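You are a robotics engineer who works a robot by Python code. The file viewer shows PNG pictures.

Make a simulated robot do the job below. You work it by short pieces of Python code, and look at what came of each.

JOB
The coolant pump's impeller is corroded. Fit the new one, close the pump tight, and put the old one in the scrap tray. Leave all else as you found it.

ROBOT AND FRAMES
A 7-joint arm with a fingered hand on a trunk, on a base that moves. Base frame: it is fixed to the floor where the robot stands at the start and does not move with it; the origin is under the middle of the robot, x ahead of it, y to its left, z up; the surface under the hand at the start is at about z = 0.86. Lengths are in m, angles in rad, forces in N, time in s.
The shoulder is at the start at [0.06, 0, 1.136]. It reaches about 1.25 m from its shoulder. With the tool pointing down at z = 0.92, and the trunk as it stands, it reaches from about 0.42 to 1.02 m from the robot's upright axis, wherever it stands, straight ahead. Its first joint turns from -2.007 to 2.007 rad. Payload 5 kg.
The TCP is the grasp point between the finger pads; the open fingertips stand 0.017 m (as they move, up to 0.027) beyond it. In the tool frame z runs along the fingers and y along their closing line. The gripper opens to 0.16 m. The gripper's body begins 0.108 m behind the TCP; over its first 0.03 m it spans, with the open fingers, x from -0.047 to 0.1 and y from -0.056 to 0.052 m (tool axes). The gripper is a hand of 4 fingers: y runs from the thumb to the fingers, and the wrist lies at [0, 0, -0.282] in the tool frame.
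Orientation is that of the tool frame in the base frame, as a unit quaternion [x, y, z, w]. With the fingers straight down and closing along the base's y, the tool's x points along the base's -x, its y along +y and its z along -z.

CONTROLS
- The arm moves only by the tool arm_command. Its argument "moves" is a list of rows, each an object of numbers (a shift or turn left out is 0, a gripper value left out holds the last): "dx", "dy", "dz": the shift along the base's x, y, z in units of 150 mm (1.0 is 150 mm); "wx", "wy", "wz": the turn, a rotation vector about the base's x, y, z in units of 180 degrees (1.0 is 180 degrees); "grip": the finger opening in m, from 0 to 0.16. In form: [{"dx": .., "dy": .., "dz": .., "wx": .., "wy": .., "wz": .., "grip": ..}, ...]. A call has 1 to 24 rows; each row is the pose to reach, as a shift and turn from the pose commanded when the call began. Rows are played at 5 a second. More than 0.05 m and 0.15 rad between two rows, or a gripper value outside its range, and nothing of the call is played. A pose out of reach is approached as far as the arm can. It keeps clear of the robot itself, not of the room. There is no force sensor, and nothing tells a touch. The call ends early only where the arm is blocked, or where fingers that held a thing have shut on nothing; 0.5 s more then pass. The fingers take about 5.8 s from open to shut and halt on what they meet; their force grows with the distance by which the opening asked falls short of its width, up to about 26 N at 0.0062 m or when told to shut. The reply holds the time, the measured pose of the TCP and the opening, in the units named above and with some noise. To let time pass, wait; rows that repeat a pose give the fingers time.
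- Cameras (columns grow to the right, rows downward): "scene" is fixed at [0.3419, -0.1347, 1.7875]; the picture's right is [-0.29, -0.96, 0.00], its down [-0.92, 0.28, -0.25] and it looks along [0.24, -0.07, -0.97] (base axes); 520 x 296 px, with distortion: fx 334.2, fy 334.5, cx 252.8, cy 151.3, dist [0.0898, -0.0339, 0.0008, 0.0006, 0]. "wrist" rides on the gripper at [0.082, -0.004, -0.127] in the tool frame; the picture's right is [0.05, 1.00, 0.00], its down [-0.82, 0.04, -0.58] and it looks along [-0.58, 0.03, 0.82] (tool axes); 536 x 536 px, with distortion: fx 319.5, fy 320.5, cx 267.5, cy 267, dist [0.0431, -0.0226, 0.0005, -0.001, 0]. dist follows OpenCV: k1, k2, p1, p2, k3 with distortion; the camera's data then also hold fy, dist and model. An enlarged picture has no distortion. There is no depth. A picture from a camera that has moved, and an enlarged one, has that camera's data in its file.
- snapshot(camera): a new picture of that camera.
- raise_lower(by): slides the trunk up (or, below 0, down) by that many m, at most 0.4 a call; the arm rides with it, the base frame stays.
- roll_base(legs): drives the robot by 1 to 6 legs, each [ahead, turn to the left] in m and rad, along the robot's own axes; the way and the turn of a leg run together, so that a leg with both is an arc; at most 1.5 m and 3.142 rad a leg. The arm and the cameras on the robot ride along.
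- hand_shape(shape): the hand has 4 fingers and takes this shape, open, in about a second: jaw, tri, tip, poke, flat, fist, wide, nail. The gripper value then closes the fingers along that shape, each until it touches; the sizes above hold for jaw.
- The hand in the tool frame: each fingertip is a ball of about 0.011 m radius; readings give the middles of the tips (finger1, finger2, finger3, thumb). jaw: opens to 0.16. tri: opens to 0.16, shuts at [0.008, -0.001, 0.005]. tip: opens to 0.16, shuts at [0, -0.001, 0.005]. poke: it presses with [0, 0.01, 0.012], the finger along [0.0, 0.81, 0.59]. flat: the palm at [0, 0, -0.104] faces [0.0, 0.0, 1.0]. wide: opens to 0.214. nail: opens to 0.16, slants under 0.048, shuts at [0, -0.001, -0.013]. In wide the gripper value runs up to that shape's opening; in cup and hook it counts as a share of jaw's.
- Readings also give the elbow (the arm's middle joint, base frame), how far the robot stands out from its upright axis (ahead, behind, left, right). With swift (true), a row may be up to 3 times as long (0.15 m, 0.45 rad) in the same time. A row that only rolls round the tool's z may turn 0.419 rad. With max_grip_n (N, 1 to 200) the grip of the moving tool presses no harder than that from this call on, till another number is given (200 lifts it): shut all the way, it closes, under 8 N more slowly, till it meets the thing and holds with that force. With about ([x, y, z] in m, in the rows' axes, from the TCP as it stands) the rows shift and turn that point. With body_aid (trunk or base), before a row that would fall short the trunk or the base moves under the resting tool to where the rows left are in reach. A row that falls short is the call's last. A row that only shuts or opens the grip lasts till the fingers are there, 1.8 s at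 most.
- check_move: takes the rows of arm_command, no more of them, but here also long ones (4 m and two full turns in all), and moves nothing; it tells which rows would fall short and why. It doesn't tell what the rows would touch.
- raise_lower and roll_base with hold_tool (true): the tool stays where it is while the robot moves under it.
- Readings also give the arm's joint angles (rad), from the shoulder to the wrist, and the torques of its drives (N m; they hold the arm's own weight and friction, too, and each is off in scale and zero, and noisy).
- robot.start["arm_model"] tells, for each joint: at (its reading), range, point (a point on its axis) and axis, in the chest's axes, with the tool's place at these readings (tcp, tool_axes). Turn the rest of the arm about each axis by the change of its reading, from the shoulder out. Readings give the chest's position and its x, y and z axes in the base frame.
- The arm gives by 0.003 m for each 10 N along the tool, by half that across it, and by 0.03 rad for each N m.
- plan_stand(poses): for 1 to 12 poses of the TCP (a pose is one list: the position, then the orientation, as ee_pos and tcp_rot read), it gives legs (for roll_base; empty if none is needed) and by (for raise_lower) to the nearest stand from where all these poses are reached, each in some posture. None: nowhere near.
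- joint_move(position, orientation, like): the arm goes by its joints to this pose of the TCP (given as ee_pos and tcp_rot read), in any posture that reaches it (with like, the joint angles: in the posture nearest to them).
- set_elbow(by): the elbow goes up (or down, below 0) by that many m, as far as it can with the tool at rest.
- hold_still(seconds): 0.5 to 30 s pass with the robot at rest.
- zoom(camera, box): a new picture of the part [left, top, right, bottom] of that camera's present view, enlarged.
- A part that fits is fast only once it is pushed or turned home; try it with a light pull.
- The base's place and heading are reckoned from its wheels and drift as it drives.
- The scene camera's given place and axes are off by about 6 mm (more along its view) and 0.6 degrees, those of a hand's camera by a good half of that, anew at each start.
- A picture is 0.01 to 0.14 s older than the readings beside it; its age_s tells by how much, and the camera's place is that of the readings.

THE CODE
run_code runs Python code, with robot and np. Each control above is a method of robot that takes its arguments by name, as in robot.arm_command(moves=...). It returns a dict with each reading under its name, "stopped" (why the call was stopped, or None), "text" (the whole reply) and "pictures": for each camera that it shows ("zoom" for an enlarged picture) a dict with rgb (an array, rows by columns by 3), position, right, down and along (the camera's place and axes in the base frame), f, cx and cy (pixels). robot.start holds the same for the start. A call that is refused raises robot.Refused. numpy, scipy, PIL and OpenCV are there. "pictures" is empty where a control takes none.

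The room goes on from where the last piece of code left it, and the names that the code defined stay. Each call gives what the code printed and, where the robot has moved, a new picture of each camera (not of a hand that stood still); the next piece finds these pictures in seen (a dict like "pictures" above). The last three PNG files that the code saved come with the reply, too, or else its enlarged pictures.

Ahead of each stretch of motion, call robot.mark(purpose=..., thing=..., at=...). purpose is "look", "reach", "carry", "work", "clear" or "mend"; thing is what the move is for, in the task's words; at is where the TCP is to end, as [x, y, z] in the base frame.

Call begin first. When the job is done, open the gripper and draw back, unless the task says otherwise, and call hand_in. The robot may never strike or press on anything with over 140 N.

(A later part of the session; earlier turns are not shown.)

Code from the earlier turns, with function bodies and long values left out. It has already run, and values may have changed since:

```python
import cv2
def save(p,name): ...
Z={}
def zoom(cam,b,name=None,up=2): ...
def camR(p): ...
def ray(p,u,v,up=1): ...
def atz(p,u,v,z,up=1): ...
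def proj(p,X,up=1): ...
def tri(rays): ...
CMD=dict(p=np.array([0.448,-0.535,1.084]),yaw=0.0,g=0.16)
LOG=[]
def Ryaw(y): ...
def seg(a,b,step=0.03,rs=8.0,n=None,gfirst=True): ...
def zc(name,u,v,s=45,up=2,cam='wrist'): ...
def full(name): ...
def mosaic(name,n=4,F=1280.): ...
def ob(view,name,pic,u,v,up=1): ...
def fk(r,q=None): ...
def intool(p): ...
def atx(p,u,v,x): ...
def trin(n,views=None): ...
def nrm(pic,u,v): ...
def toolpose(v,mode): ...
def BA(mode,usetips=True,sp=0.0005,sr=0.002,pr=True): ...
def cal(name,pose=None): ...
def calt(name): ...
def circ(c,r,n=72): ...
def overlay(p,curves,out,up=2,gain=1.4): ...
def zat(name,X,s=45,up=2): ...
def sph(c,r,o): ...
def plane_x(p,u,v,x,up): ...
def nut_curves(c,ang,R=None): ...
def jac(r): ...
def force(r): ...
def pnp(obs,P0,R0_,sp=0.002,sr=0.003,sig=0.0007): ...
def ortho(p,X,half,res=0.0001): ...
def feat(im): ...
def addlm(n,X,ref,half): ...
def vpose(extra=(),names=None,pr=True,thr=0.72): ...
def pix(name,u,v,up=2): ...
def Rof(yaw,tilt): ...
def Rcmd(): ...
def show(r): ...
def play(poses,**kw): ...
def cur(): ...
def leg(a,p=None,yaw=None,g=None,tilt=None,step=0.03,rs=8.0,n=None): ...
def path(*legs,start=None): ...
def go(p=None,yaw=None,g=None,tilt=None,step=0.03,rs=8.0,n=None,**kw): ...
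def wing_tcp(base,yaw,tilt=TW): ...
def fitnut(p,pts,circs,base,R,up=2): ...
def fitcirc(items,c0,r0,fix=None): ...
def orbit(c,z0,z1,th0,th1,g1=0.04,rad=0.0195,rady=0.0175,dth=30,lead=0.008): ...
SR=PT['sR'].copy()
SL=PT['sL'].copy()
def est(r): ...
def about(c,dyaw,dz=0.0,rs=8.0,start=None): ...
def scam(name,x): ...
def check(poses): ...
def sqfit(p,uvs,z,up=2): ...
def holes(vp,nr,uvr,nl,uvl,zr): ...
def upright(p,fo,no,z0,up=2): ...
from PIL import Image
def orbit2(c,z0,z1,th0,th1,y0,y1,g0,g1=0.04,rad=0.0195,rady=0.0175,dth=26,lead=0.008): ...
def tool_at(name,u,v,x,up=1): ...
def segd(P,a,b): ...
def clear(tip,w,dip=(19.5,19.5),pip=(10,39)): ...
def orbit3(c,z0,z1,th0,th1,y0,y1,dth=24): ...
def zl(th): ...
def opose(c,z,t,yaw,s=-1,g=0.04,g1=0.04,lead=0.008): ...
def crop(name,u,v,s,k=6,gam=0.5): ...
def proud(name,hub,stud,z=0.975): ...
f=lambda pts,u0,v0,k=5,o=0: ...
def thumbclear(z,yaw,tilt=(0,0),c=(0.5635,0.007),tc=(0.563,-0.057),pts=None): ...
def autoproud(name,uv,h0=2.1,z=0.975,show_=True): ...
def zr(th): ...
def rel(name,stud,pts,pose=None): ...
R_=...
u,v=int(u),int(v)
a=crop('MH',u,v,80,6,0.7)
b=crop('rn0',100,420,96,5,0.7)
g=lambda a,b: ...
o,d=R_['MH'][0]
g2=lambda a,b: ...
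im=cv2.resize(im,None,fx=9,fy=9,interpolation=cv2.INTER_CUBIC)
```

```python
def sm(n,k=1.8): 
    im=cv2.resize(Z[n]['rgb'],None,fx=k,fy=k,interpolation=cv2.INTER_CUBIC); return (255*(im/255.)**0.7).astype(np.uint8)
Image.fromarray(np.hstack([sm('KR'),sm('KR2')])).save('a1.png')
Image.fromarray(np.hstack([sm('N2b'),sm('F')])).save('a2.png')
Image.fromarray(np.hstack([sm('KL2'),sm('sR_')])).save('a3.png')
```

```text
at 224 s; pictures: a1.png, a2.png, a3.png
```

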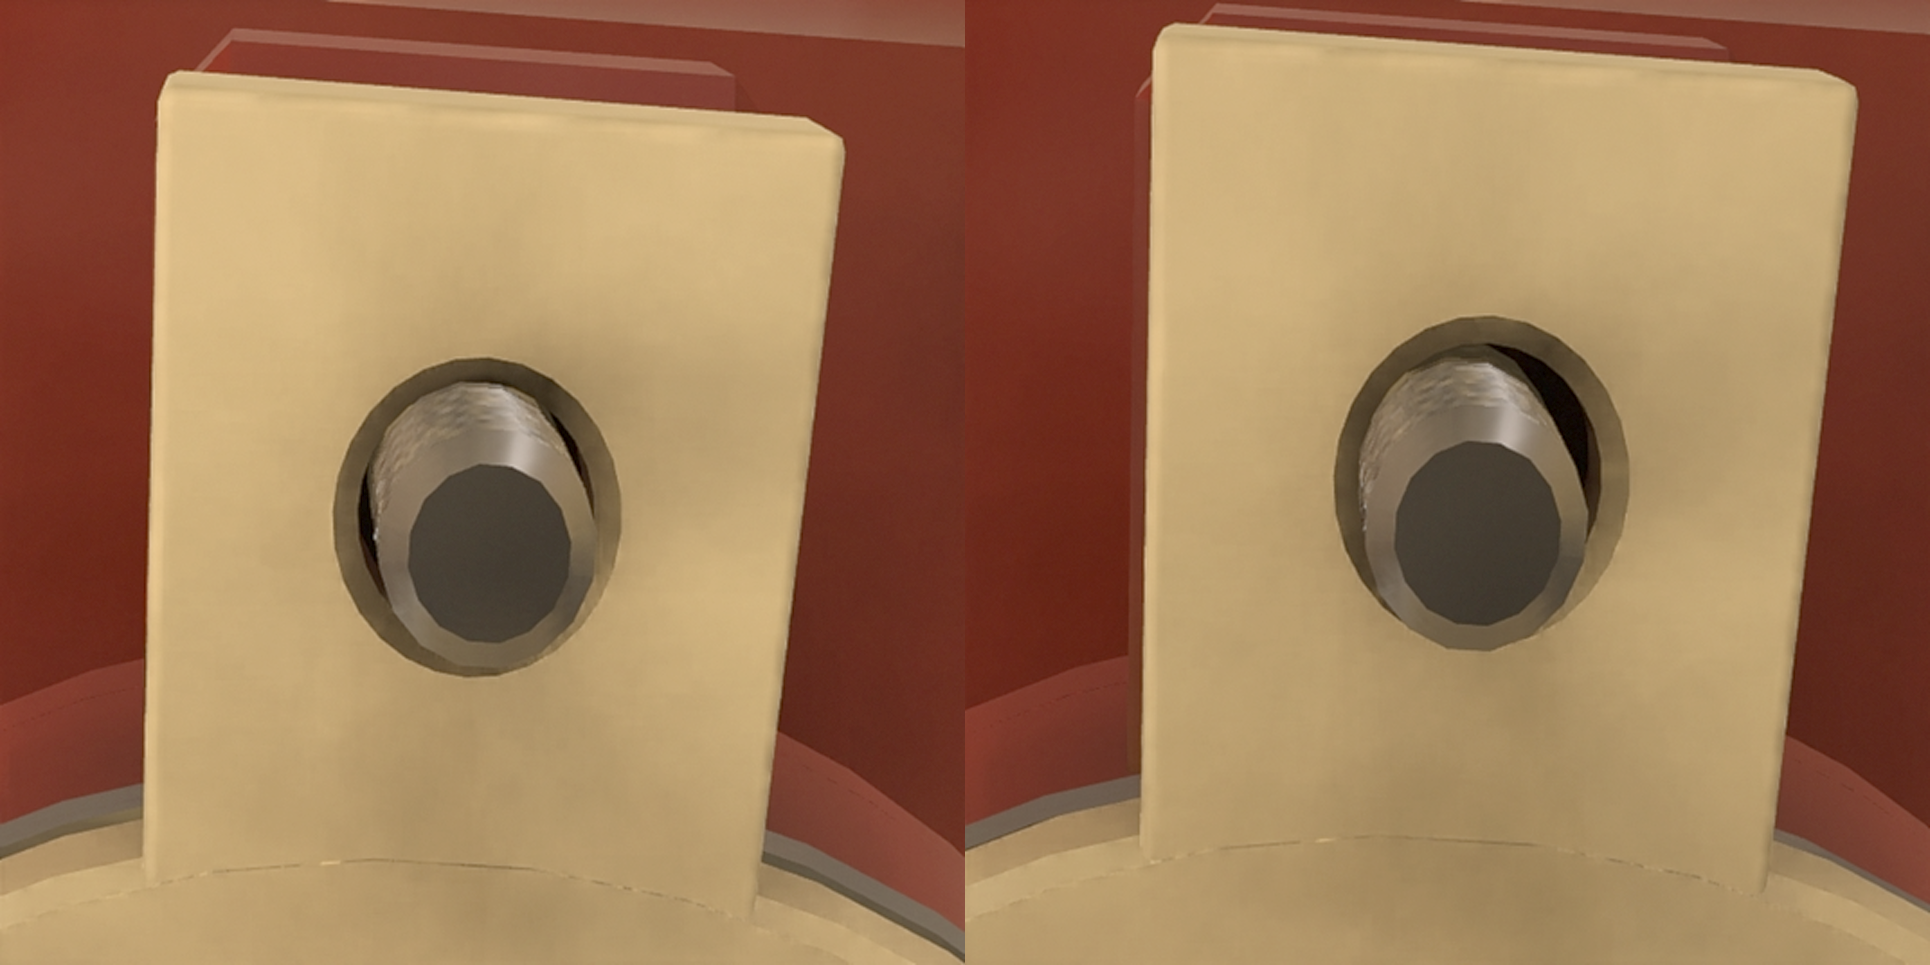

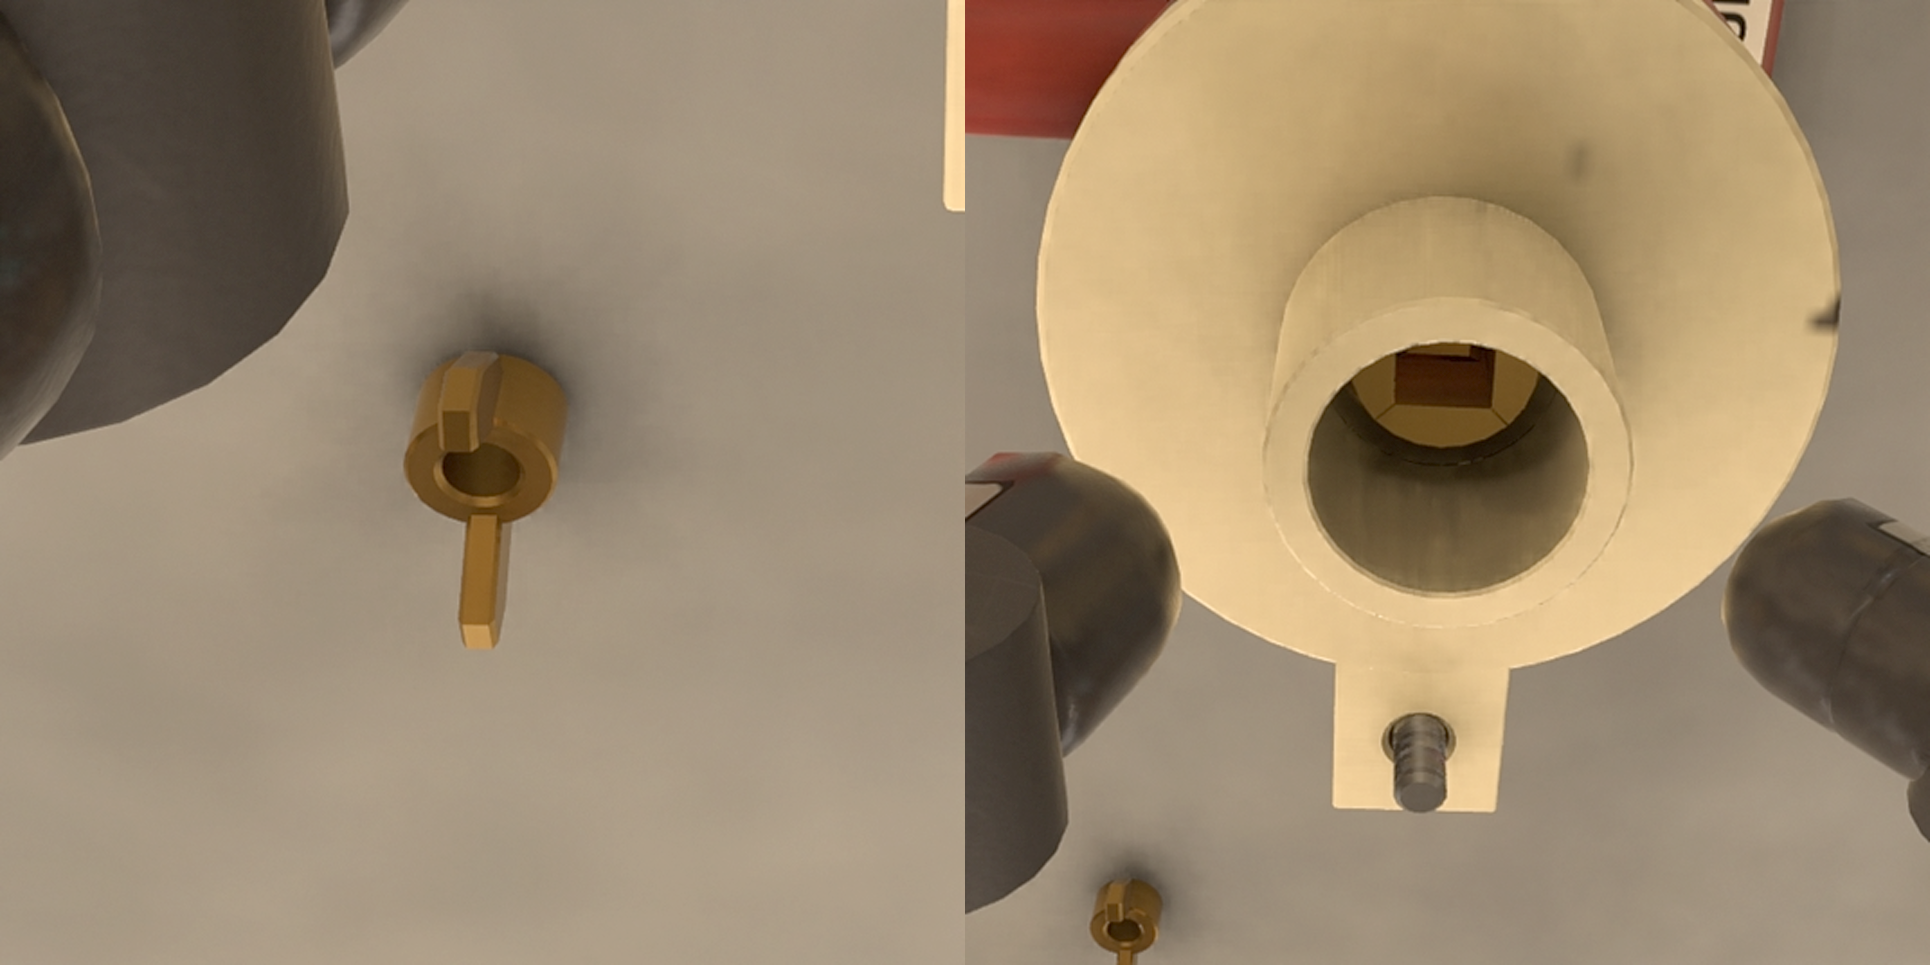

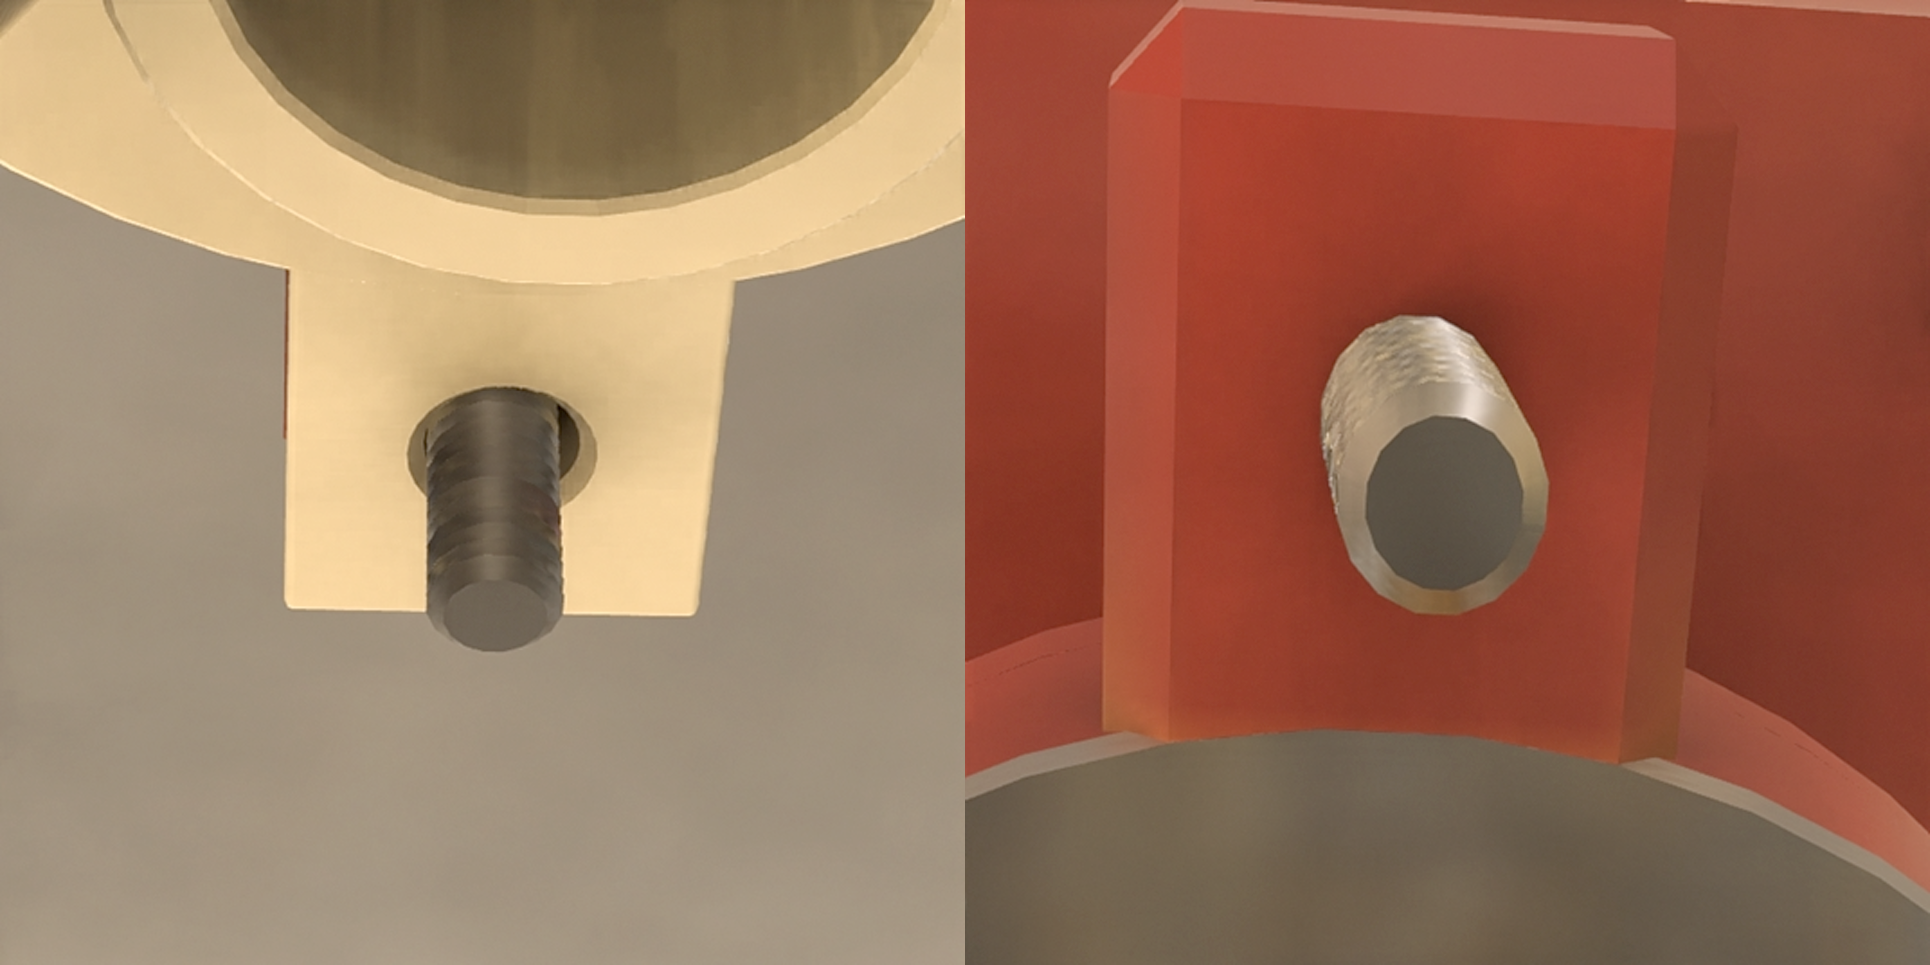

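```python
robot.mark(purpose='mend',thing='right wing nut',at=[0.5832,-0.1324,0.985])
r=go(p=[0.5832,-0.1324,0.985],yaw=97,tilt=[0,0],n=3)
print(r['robot x, y, heading'],r['chest axes'][0])
p=zat('r5',SR,45); PV=vpose(thr=0.8)
```

```text
t 224.6 stop None cmd [ 0.5832 -0.1324  0.985 ] 97.0 [0. 0.] ee err [ 2.6 -0.6  1.6] fk err [4.8 0.8 1.9] rot [ 0.4  -0.38 -0.6 ] open 0.0344 F [  8.9 -11.9]
   q [ 1.244  0.829  1.353  2.091 -0.956  1.068 -2.653] tau [ -3.19 -22.01  12.67  -1.61   3.72   0.31   0.05] tips [-0.0005  0.0207  0.0031  0.0008 -0.0319  0.0041]
[0.0039, -0.0026, -0.0] [1.0, -0.0005, -0.0003]
vpose [ 0.5841 -0.1317  0.9878] vs cmd [0.9 0.7 2.8] vs est [-2.5  0.7  1. ] rot [ 0.43 -0.24 -0.68] [('bRfar 0.89', 0.5), ('bRnear 0.93', 0.7), ('lab2 0.85', 0.7), ('k1 0.97', 0.4)]
at 225 s; pictures: scene, wrist, r5.png
```

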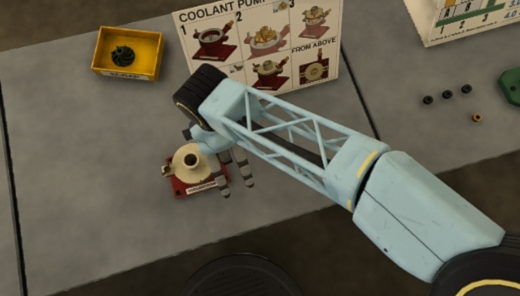

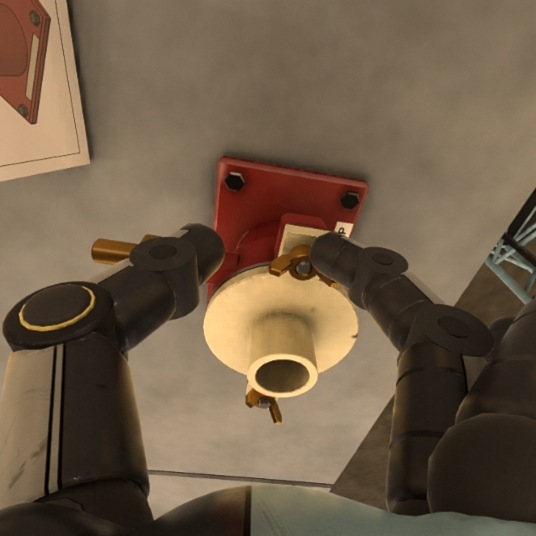

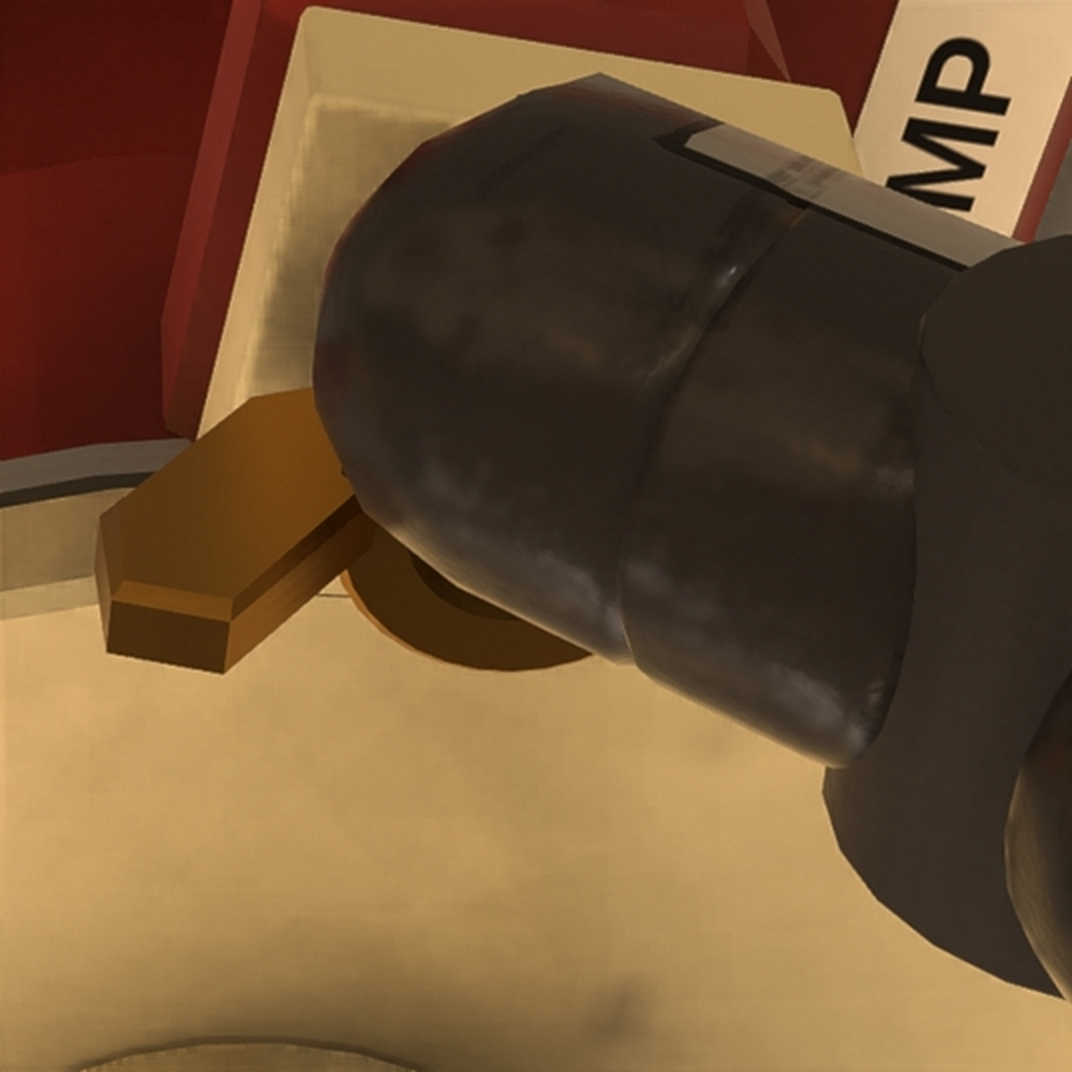

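```python
robot.mark(purpose='mend',thing='left wing nut',at=[0.563,0.007,0.985])
A_=path(dict(p=[0.584,-0.137,0.991],n=1),dict(p=[0.582,-0.132,1.022],yaw=82,n=2),dict(p=[0.563,0.007,1.022],yaw=-22,g=0.0165,tilt=[5,0],n=13),dict(p=[0.563,0.007,1.008],yaw=-28,n=1))
r=play(A_)
print(r['robot x, y, heading'],r['chest axes'][0])
p=zat('m1',SL,45); p=zat('m1r',SR,45)
```

```text
t 228.9 stop None cmd [0.563 0.007 1.008] -28.0 [5. 0.] ee err [1.  2.6 0.9] fk err [1.8 3.1 1. ] rot [-0.44 -0.64 -0.76] open 0.0163 F [-0.3  0.4]
   q [ 0.705  0.398  0.906  2.145 -0.522  0.86  -0.534] tau [  0.31 -21.48   5.05 -11.48  -0.06   0.14  -0.2 ] tips [-0.0003  0.0188  0.006   0.0003 -0.0199  0.0033]
[0.0037, -0.0026, -0.0] [1.0, -0.0003, 0.0]
at 229 s; pictures: scene, wrist, m1.png, m1r.png
```

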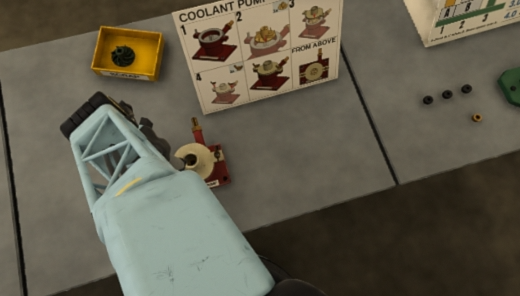

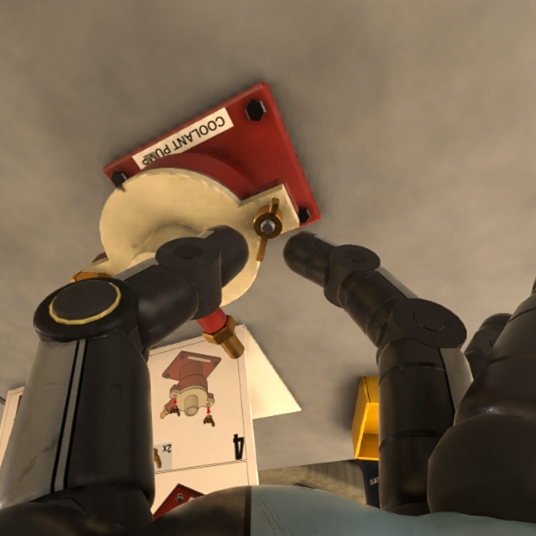

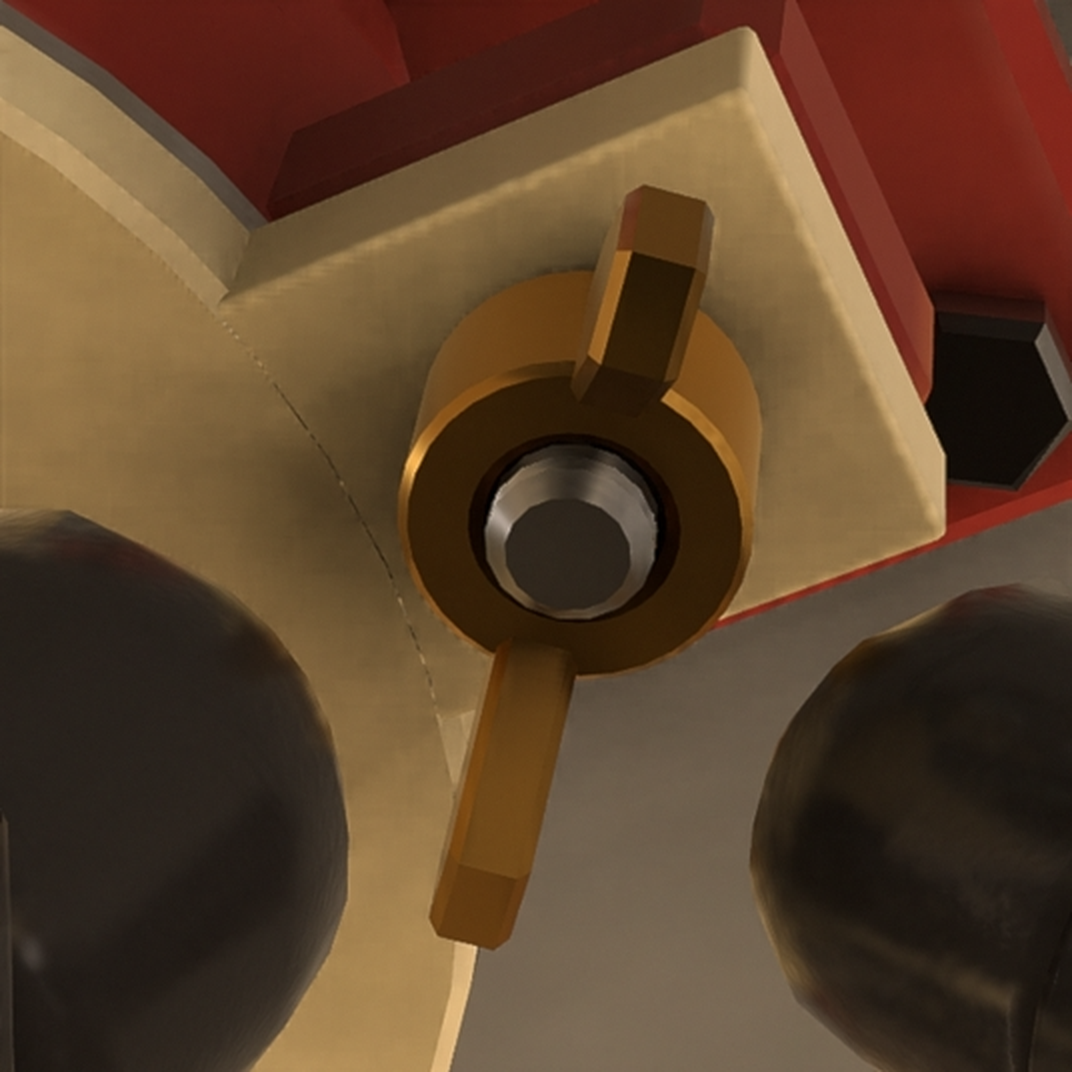

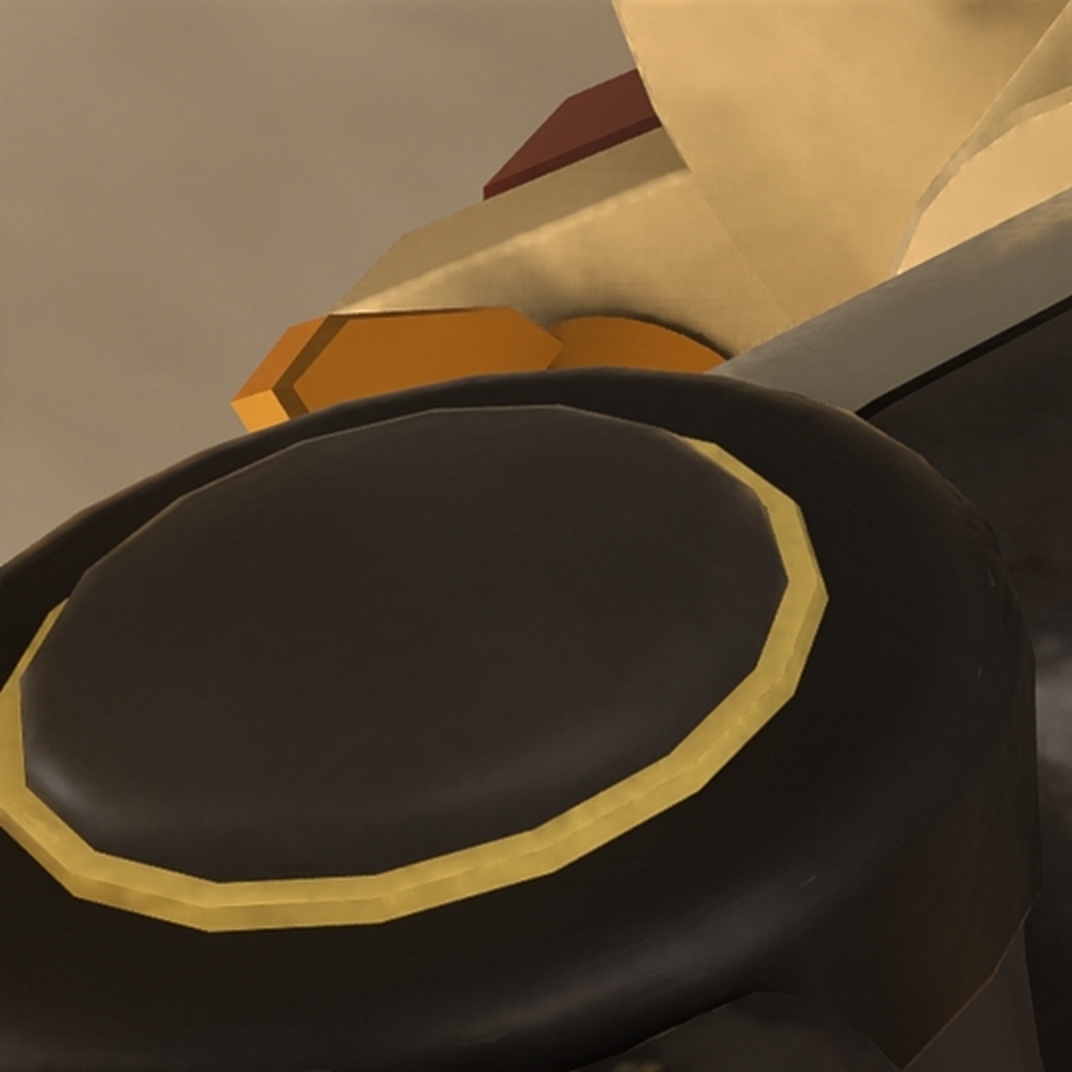

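```python
q=cal('m1'); c,a=upright(q,(468,942),(664,260),0.9635)
autoproud('m1',(575,526),2.6,z=0.9742,show_=False)
s=atz(q,575,526,0.9742,2); P,R=est(LOG[-1][1]); print('stud',s,'tcp',P,'cmd',CMD['p'])
# fold the offset left by the stop into my note of the commanded pose
CMD['p']=CMD['p']+np.array([0.0005,0.0025,0.001]); CMD['yaw']-=0.8
dn=np.r_[CMD['p'][:2]+(s-P)[:2]+[0.0003,0.0004],0.9852]; print(dn)
r=go(p=dn,n=3)
p=zat('m2',SL,45)
```

```text
upright nut base [0.5642 0.0078 0.9643] -39.8
m1 centre [0.5647 0.0073 0.9742] scale 1.009 proud 2.48
stud [0.5646 0.0074 0.9742] tcp [0.5643 0.0098 1.009 ] cmd [0.563 0.007 1.008]
[0.564  0.0075 0.9852]
t 230.0 stop None cmd [0.564  0.0075 0.9852] -28.8 [5. 0.] ee err [-0.1  2.4 -0.6] fk err [1.  2.3 0.2] rot [-0.44 -0.49  0.05] open 0.0163 F [ 0.4 -0.1]
   q [ 0.682  0.443  0.885  2.157 -0.579  0.831 -0.482] tau [ -0.19 -22.43   4.66 -10.32   0.12   0.23   0.  ] tips [-0.0003  0.0188  0.006   0.0003 -0.0199  0.0033]
at 230 s; pictures: scene, wrist, m2.png
```

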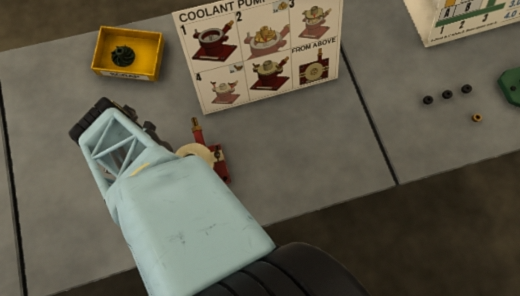

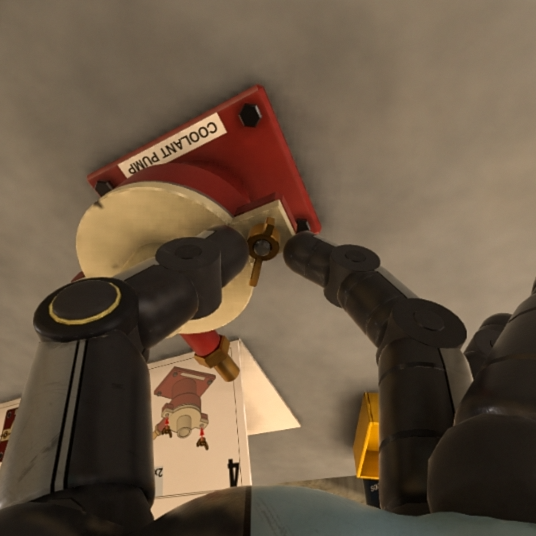

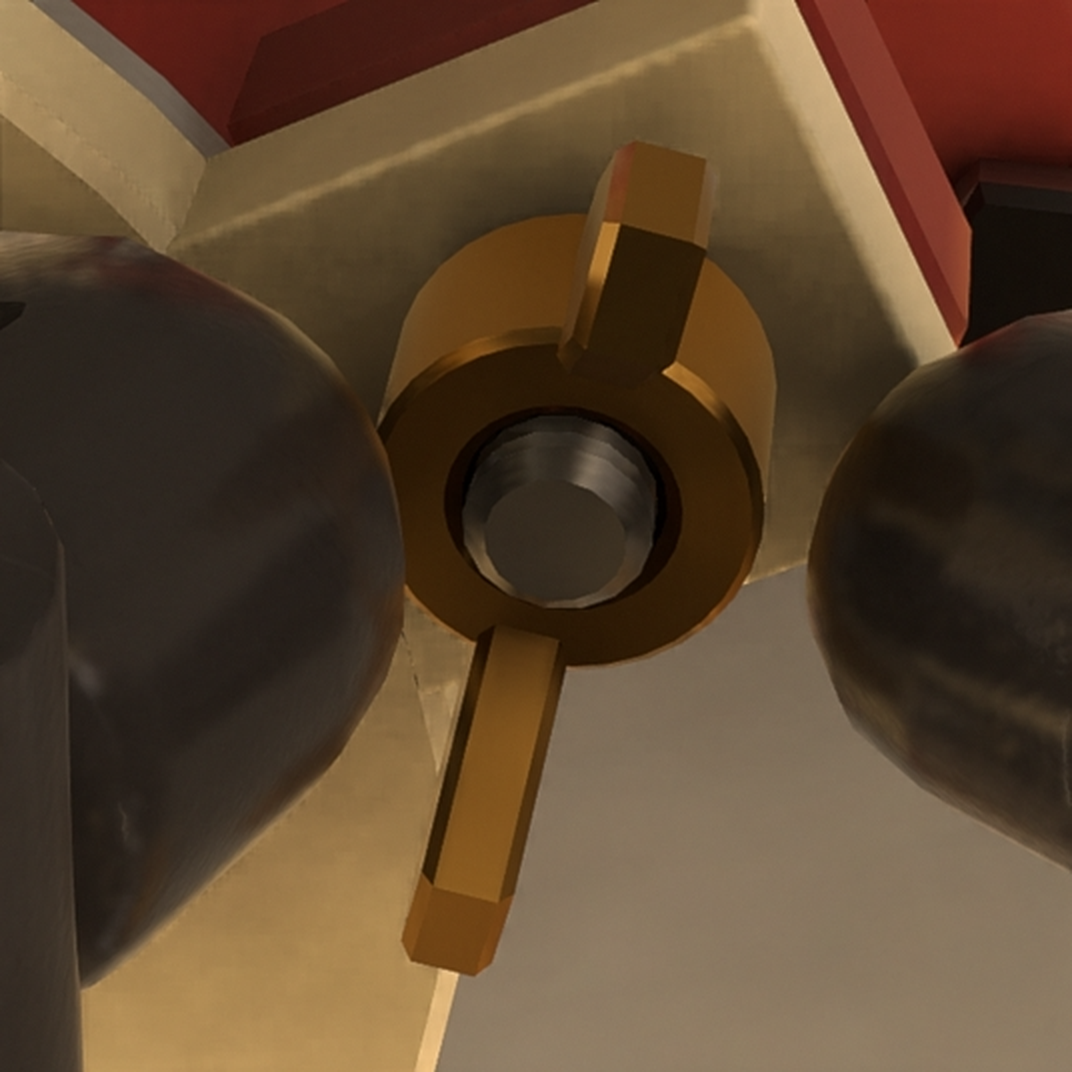

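```python
CMD['p']=CMD['p']+np.array([0,0.002,0])
C3=[0.5637,0.0075,0.985]
r=play(path(dict(p=C3,yaw=20,n=6),dict(yaw=42,tilt=[0,0],n=3),dict(yaw=124,n=6)))
p=zat('m3',SL,45); PV=None
```

```text
t 233.5 stop None cmd [0.5637 0.0075 0.985 ] 124.0 [0. 0.] ee err [-7.4  5.5  0.2] fk err [-8.   9.3  0.5] rot [1.21 0.64 0.48] open 0.0152 F [-21.6  26. ]
   q [ 1.063  0.89   1.463  2.19  -1.004  1.11  -2.793] tau [ 12.21 -29.83   4.43 -22.87  -8.19   2.57  -0.07] tips [-0.0005  0.0184  0.0074  0.0001 -0.0201  0.0044]
at 233 s; pictures: scene, wrist, m3.png
```

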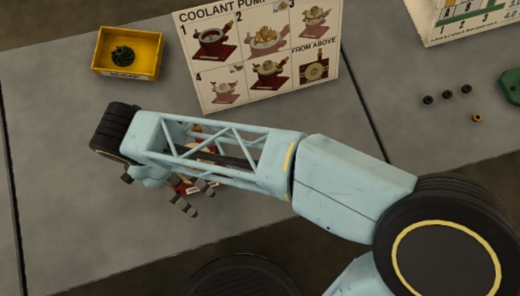

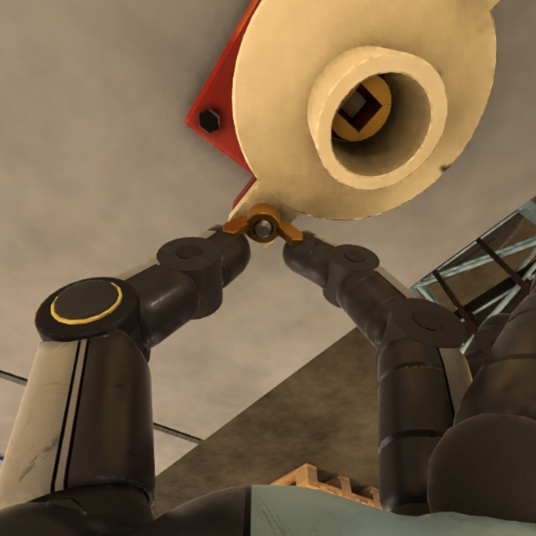

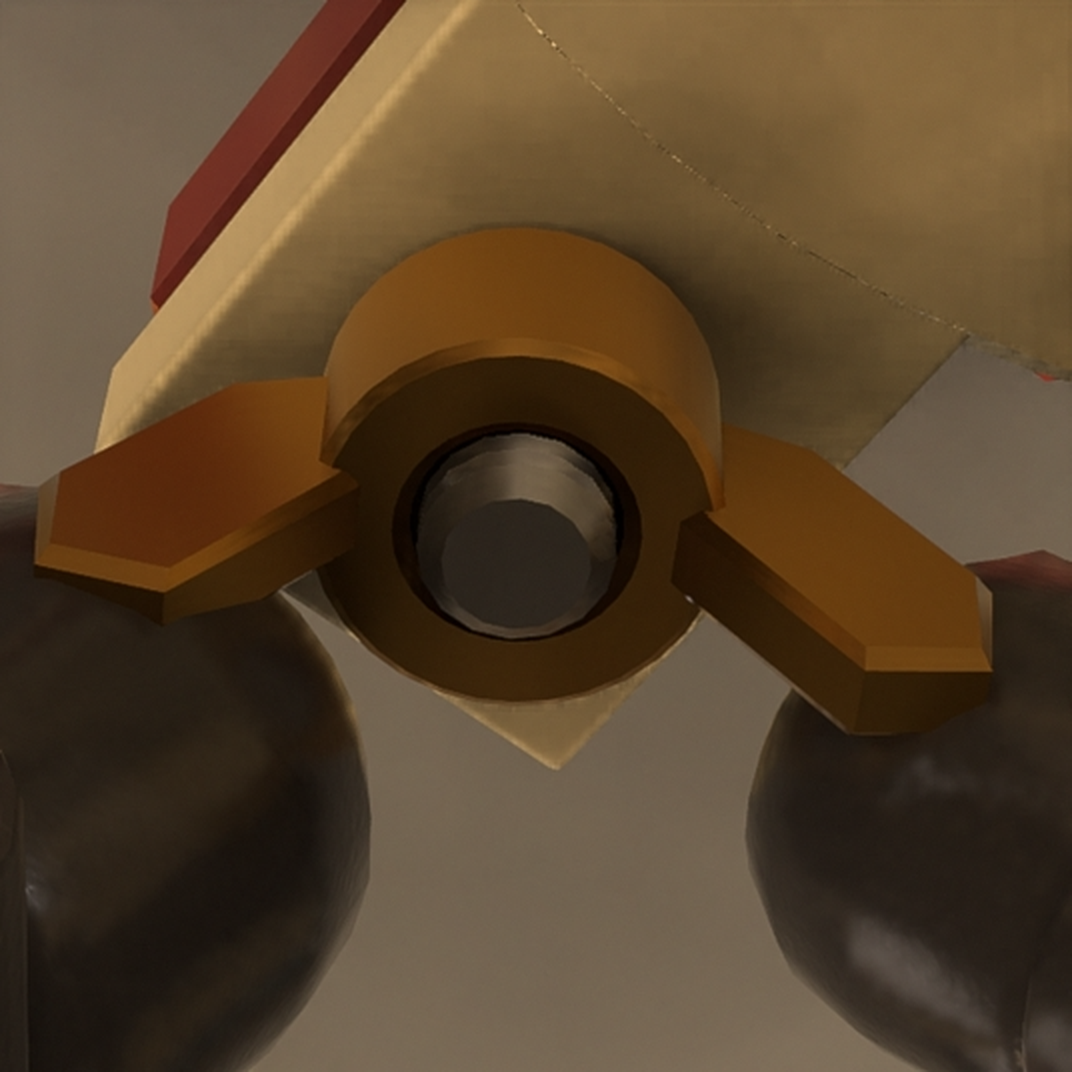

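```python
upright(cal('m3'),(985,700),(35,600),0.9635); autoproud('m3',(517,532),2.3,z=0.975,show_=False)
CL=[0.5637,0.0075]
P=[opose(CL,0.9845,t,y,s=1,g=g,lead=l) for t,y,g,l in ((182,124,0.0165,-0.003),(168,121,0.024,-0.003),(168,116,0.030,-0.002),(176,111,0.036,0.0),(193,106,0.04,0.002),(211,103,0.04,0.003),(228,100,0.04,0.004))]
for x in P: print(np.round(x[0],4),x[1])
r=play(P)
print(r['robot x, y, heading'],r['chest axes'][0])
p=zat('m4',SL,45)
```

```text
upright nut base [0.5636 0.0071 0.9643] -149.4
m3 centre [0.5636 0.0072 0.975 ] scale 1.008 proud 2.41
[0.5604 0.0177 0.9845] 124
[0.5648 0.0237 0.9845] 121
[0.5688 0.0233 0.9845] 116
[0.5732 0.02   0.9845] 111
[0.5785 0.0128 0.9845] 106
[0.5822 0.0056 0.9845] 103
[ 0.5869 -0.0006  0.9845] 100
t 235.4 stop None cmd [ 0.5869 -0.0006  0.9845] 100.0 [0. 0.] ee err [ 0.6 -1.6  0.2] fk err [-0.1 -1.9 -0.5] rot [ 1.03  0.29 -0.14] open 0.042 F [-3.1  1.5]
   q [ 1.03   0.833  1.372  2.126 -0.955  1.063 -2.461] tau [  0.23 -25.07  11.38 -10.82  -0.77  -0.12  -0.17] tips [-0.0003  0.0341  0.0074 -0.0002 -0.0327  0.0041]
[0.0037, -0.0026, -0.0] [1.0, -0.0003, 0.0002]
at 236 s; pictures: scene, wrist, m4.png
```

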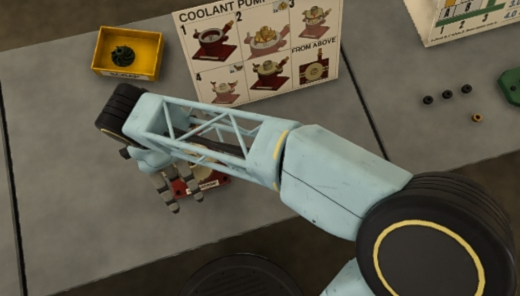

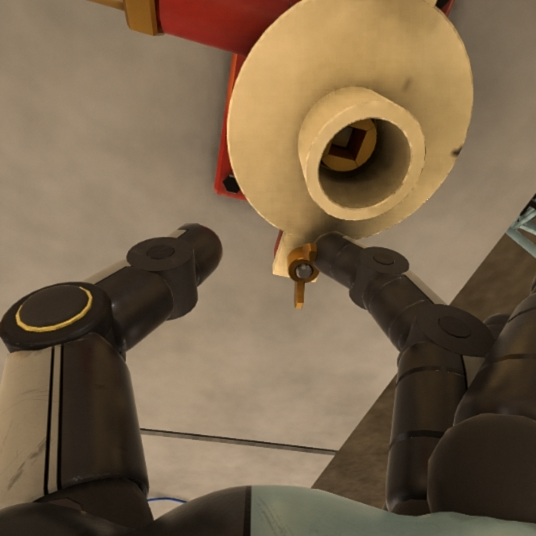

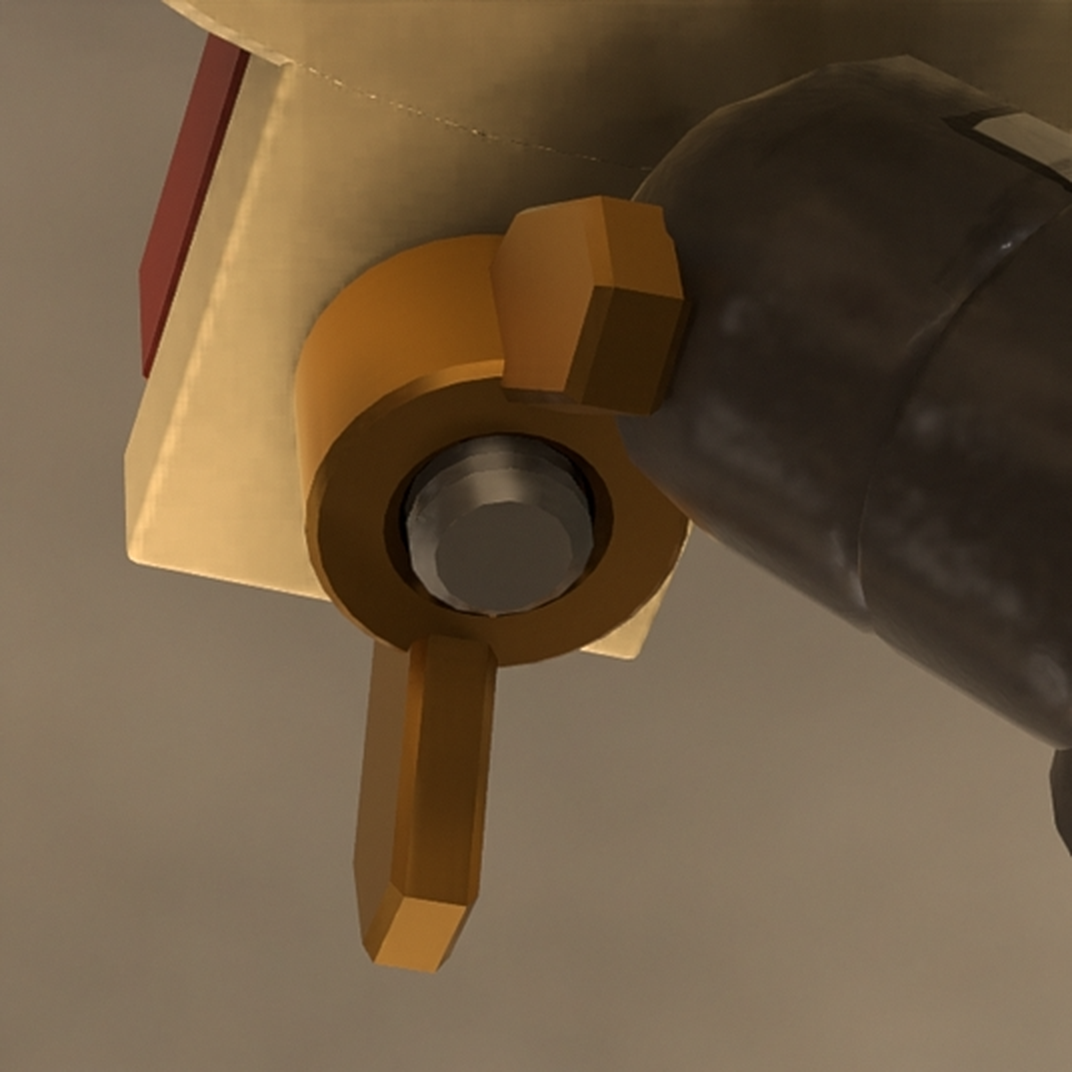

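```python
upright(cal('m4'),(404,968),(648,293),0.9635); autoproud('m4',(498,524),2.1,z=0.975,show_=False)
CMD['tilt']=np.array([-0.1,-0.85])
CR=[0.5626,-0.1205]
t=opose(CR,1.008,250,90,lead=0)
robot.mark(purpose='reach',thing='right wing nut',at=[float(t[0][0]),float(t[0][1]),0.986])
A_=path(dict(p=[0.583,0.001,0.990],tilt=[0,0],n=1),dict(p=[0.585,-0.002,1.024],n=2),dict(p=t[0]+[0,0.004,0.016],yaw=90,n=5),dict(p=t[0],n=1))
r=play(A_)
p=zat('r6',SR,45); PV=vpose(thr=0.8)
```

```text
upright nut base [0.565  0.0064 0.9648] 90.9
m4 centre [0.5648 0.0069 0.975 ] scale 1.008 proud 2.18
t 238.2 stop None cmd [ 0.5878 -0.1388  1.008 ] 90.0 [0. 0.] ee err [-3.2 -0.8 -0.9] fk err [-1.2 -2.7 -0.3] rot [-0.31 -0.13  0.16] open 0.0413 F [-0.2  0. ]
   q [ 1.271  0.817  1.386  2.072 -0.934  1.108 -2.571] tau [  0.55 -26.15  12.78  -8.52   0.02   0.12  -0.01] tips [-0.0001  0.0298  0.0057 -0.0002 -0.0327  0.0041]
vpose [ 0.585  -0.1411  1.0072] vs cmd [-2.8 -2.2 -0.8] vs est [-0.4 -0.7 -0.2] rot [-0.31 -0.08  0.03] [('bRfar 0.89', 0.6), ('bRnear 0.95', 0.8), ('lab2 0.86', 0.2), ('txt0 1.00', 0.4), ('k1 0.96', 0.5)]
at 238 s; pictures: scene, wrist, r6.png
```

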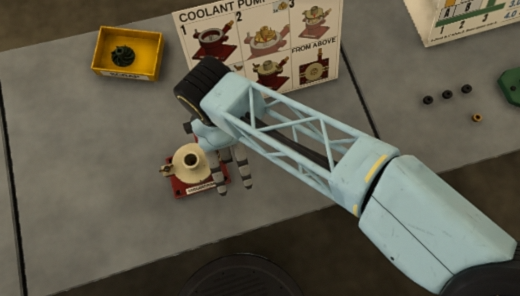

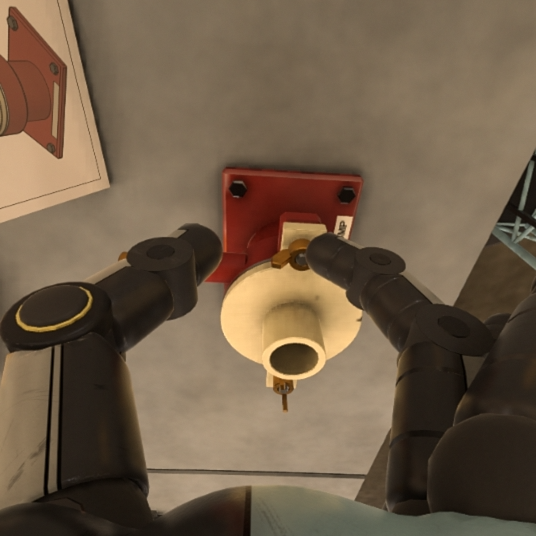

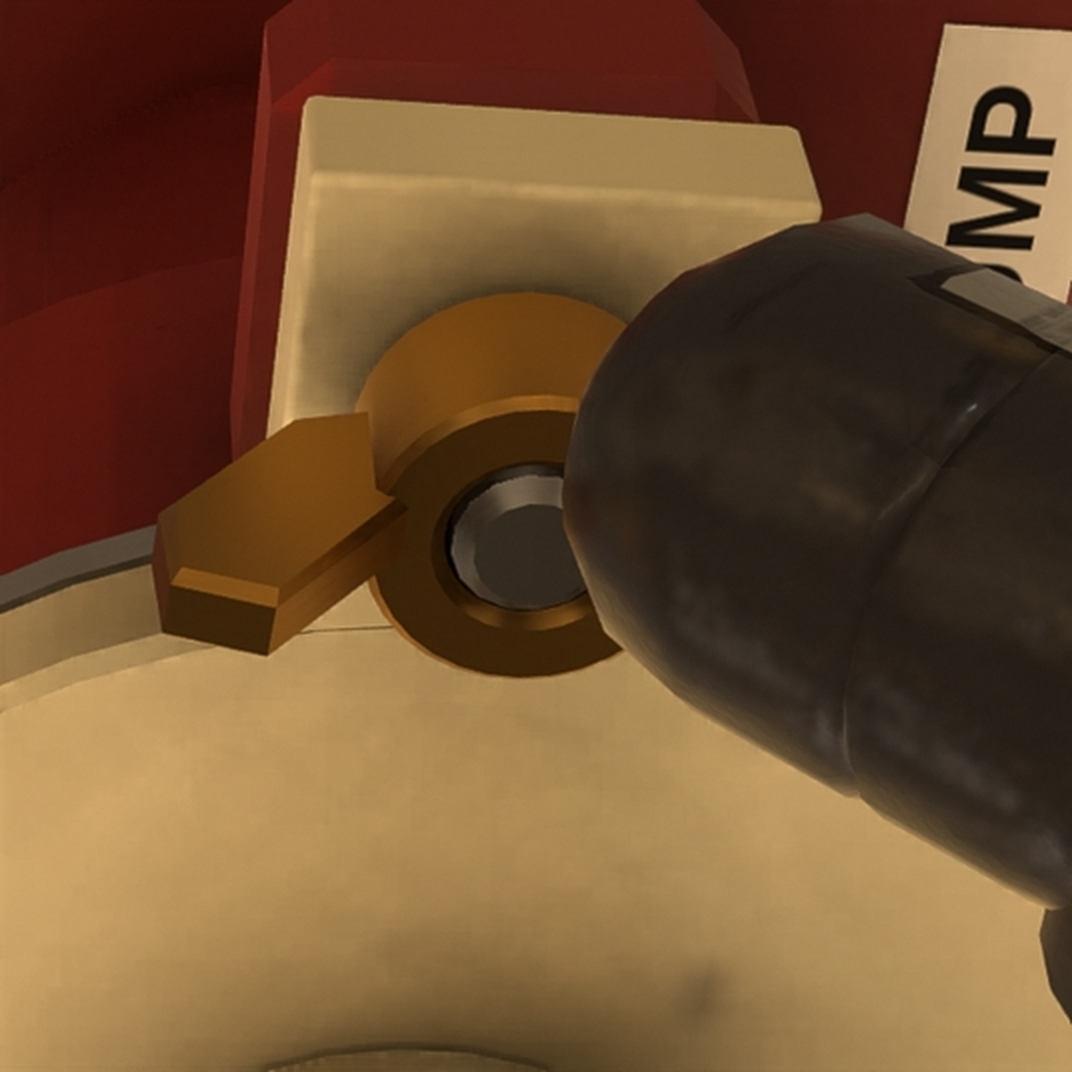

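```python
R_['r6']=rel('r6',(533,556),[(311,174)],PV)
for k in ('D','rn8','r4','r6'):
    o,d=R_[k][0]; print(k,[np.round(1e3*(o+d*(z*1e-3-o[2])/d[2]),1) for z in (-14,-13,-12,-11)])
q=cal('r6',PV); s=atz(q,533,556,0.9763,2); w=atz(q,167,609,0.9655+0.0196,2); print(s,np.degrees(np.arctan2(*(w-s)[[1,0]])))
q4=cal('r4'); s4=atz(q4,526,551,0.9763,2); w=atz(q4,133,773,0.9655+0.0196,2); print(np.degrees(np.arctan2(*(w-s4)[[1,0]])))
autoproud('r6',(533,546),0.55,z=0.976,show_=False)
p=zc('g1',255,285,45); p=zat('g2',SL,45)
```

```text
D [array([ 12.8, -13.3, -14. ]), array([ 12.7, -13.8, -13. ]), array([ 12.7, -14.2, -12. ]), array([ 12.6, -14.7, -11. ])]
rn8 [array([ 11.9, -13.1, -14. ]), array([ 11.9, -13.5, -13. ]), array([ 11.9, -13.9, -12. ]), array([ 11.8, -14.3, -11. ])]
r4 [array([ 11.4, -12.6, -14. ]), array([ 11.6, -13.1, -13. ]), array([ 11.7, -13.6, -12. ]), array([ 11.9, -14.1, -11. ])]
r6 [array([ 11.6, -13.3, -14. ]), array([ 11.7, -13.8, -13. ]), array([ 11.7, -14.3, -12. ]), array([ 11.8, -14.9, -11. ])]
[ 0.5623 -0.1207  0.9763] -5.73845855128941
23.86341747793841
r6 centre [ 0.5627 -0.1203  0.976 ] scale 1.01 proud 0.69
at 238 s; pictures: g1.png, g2.png
```

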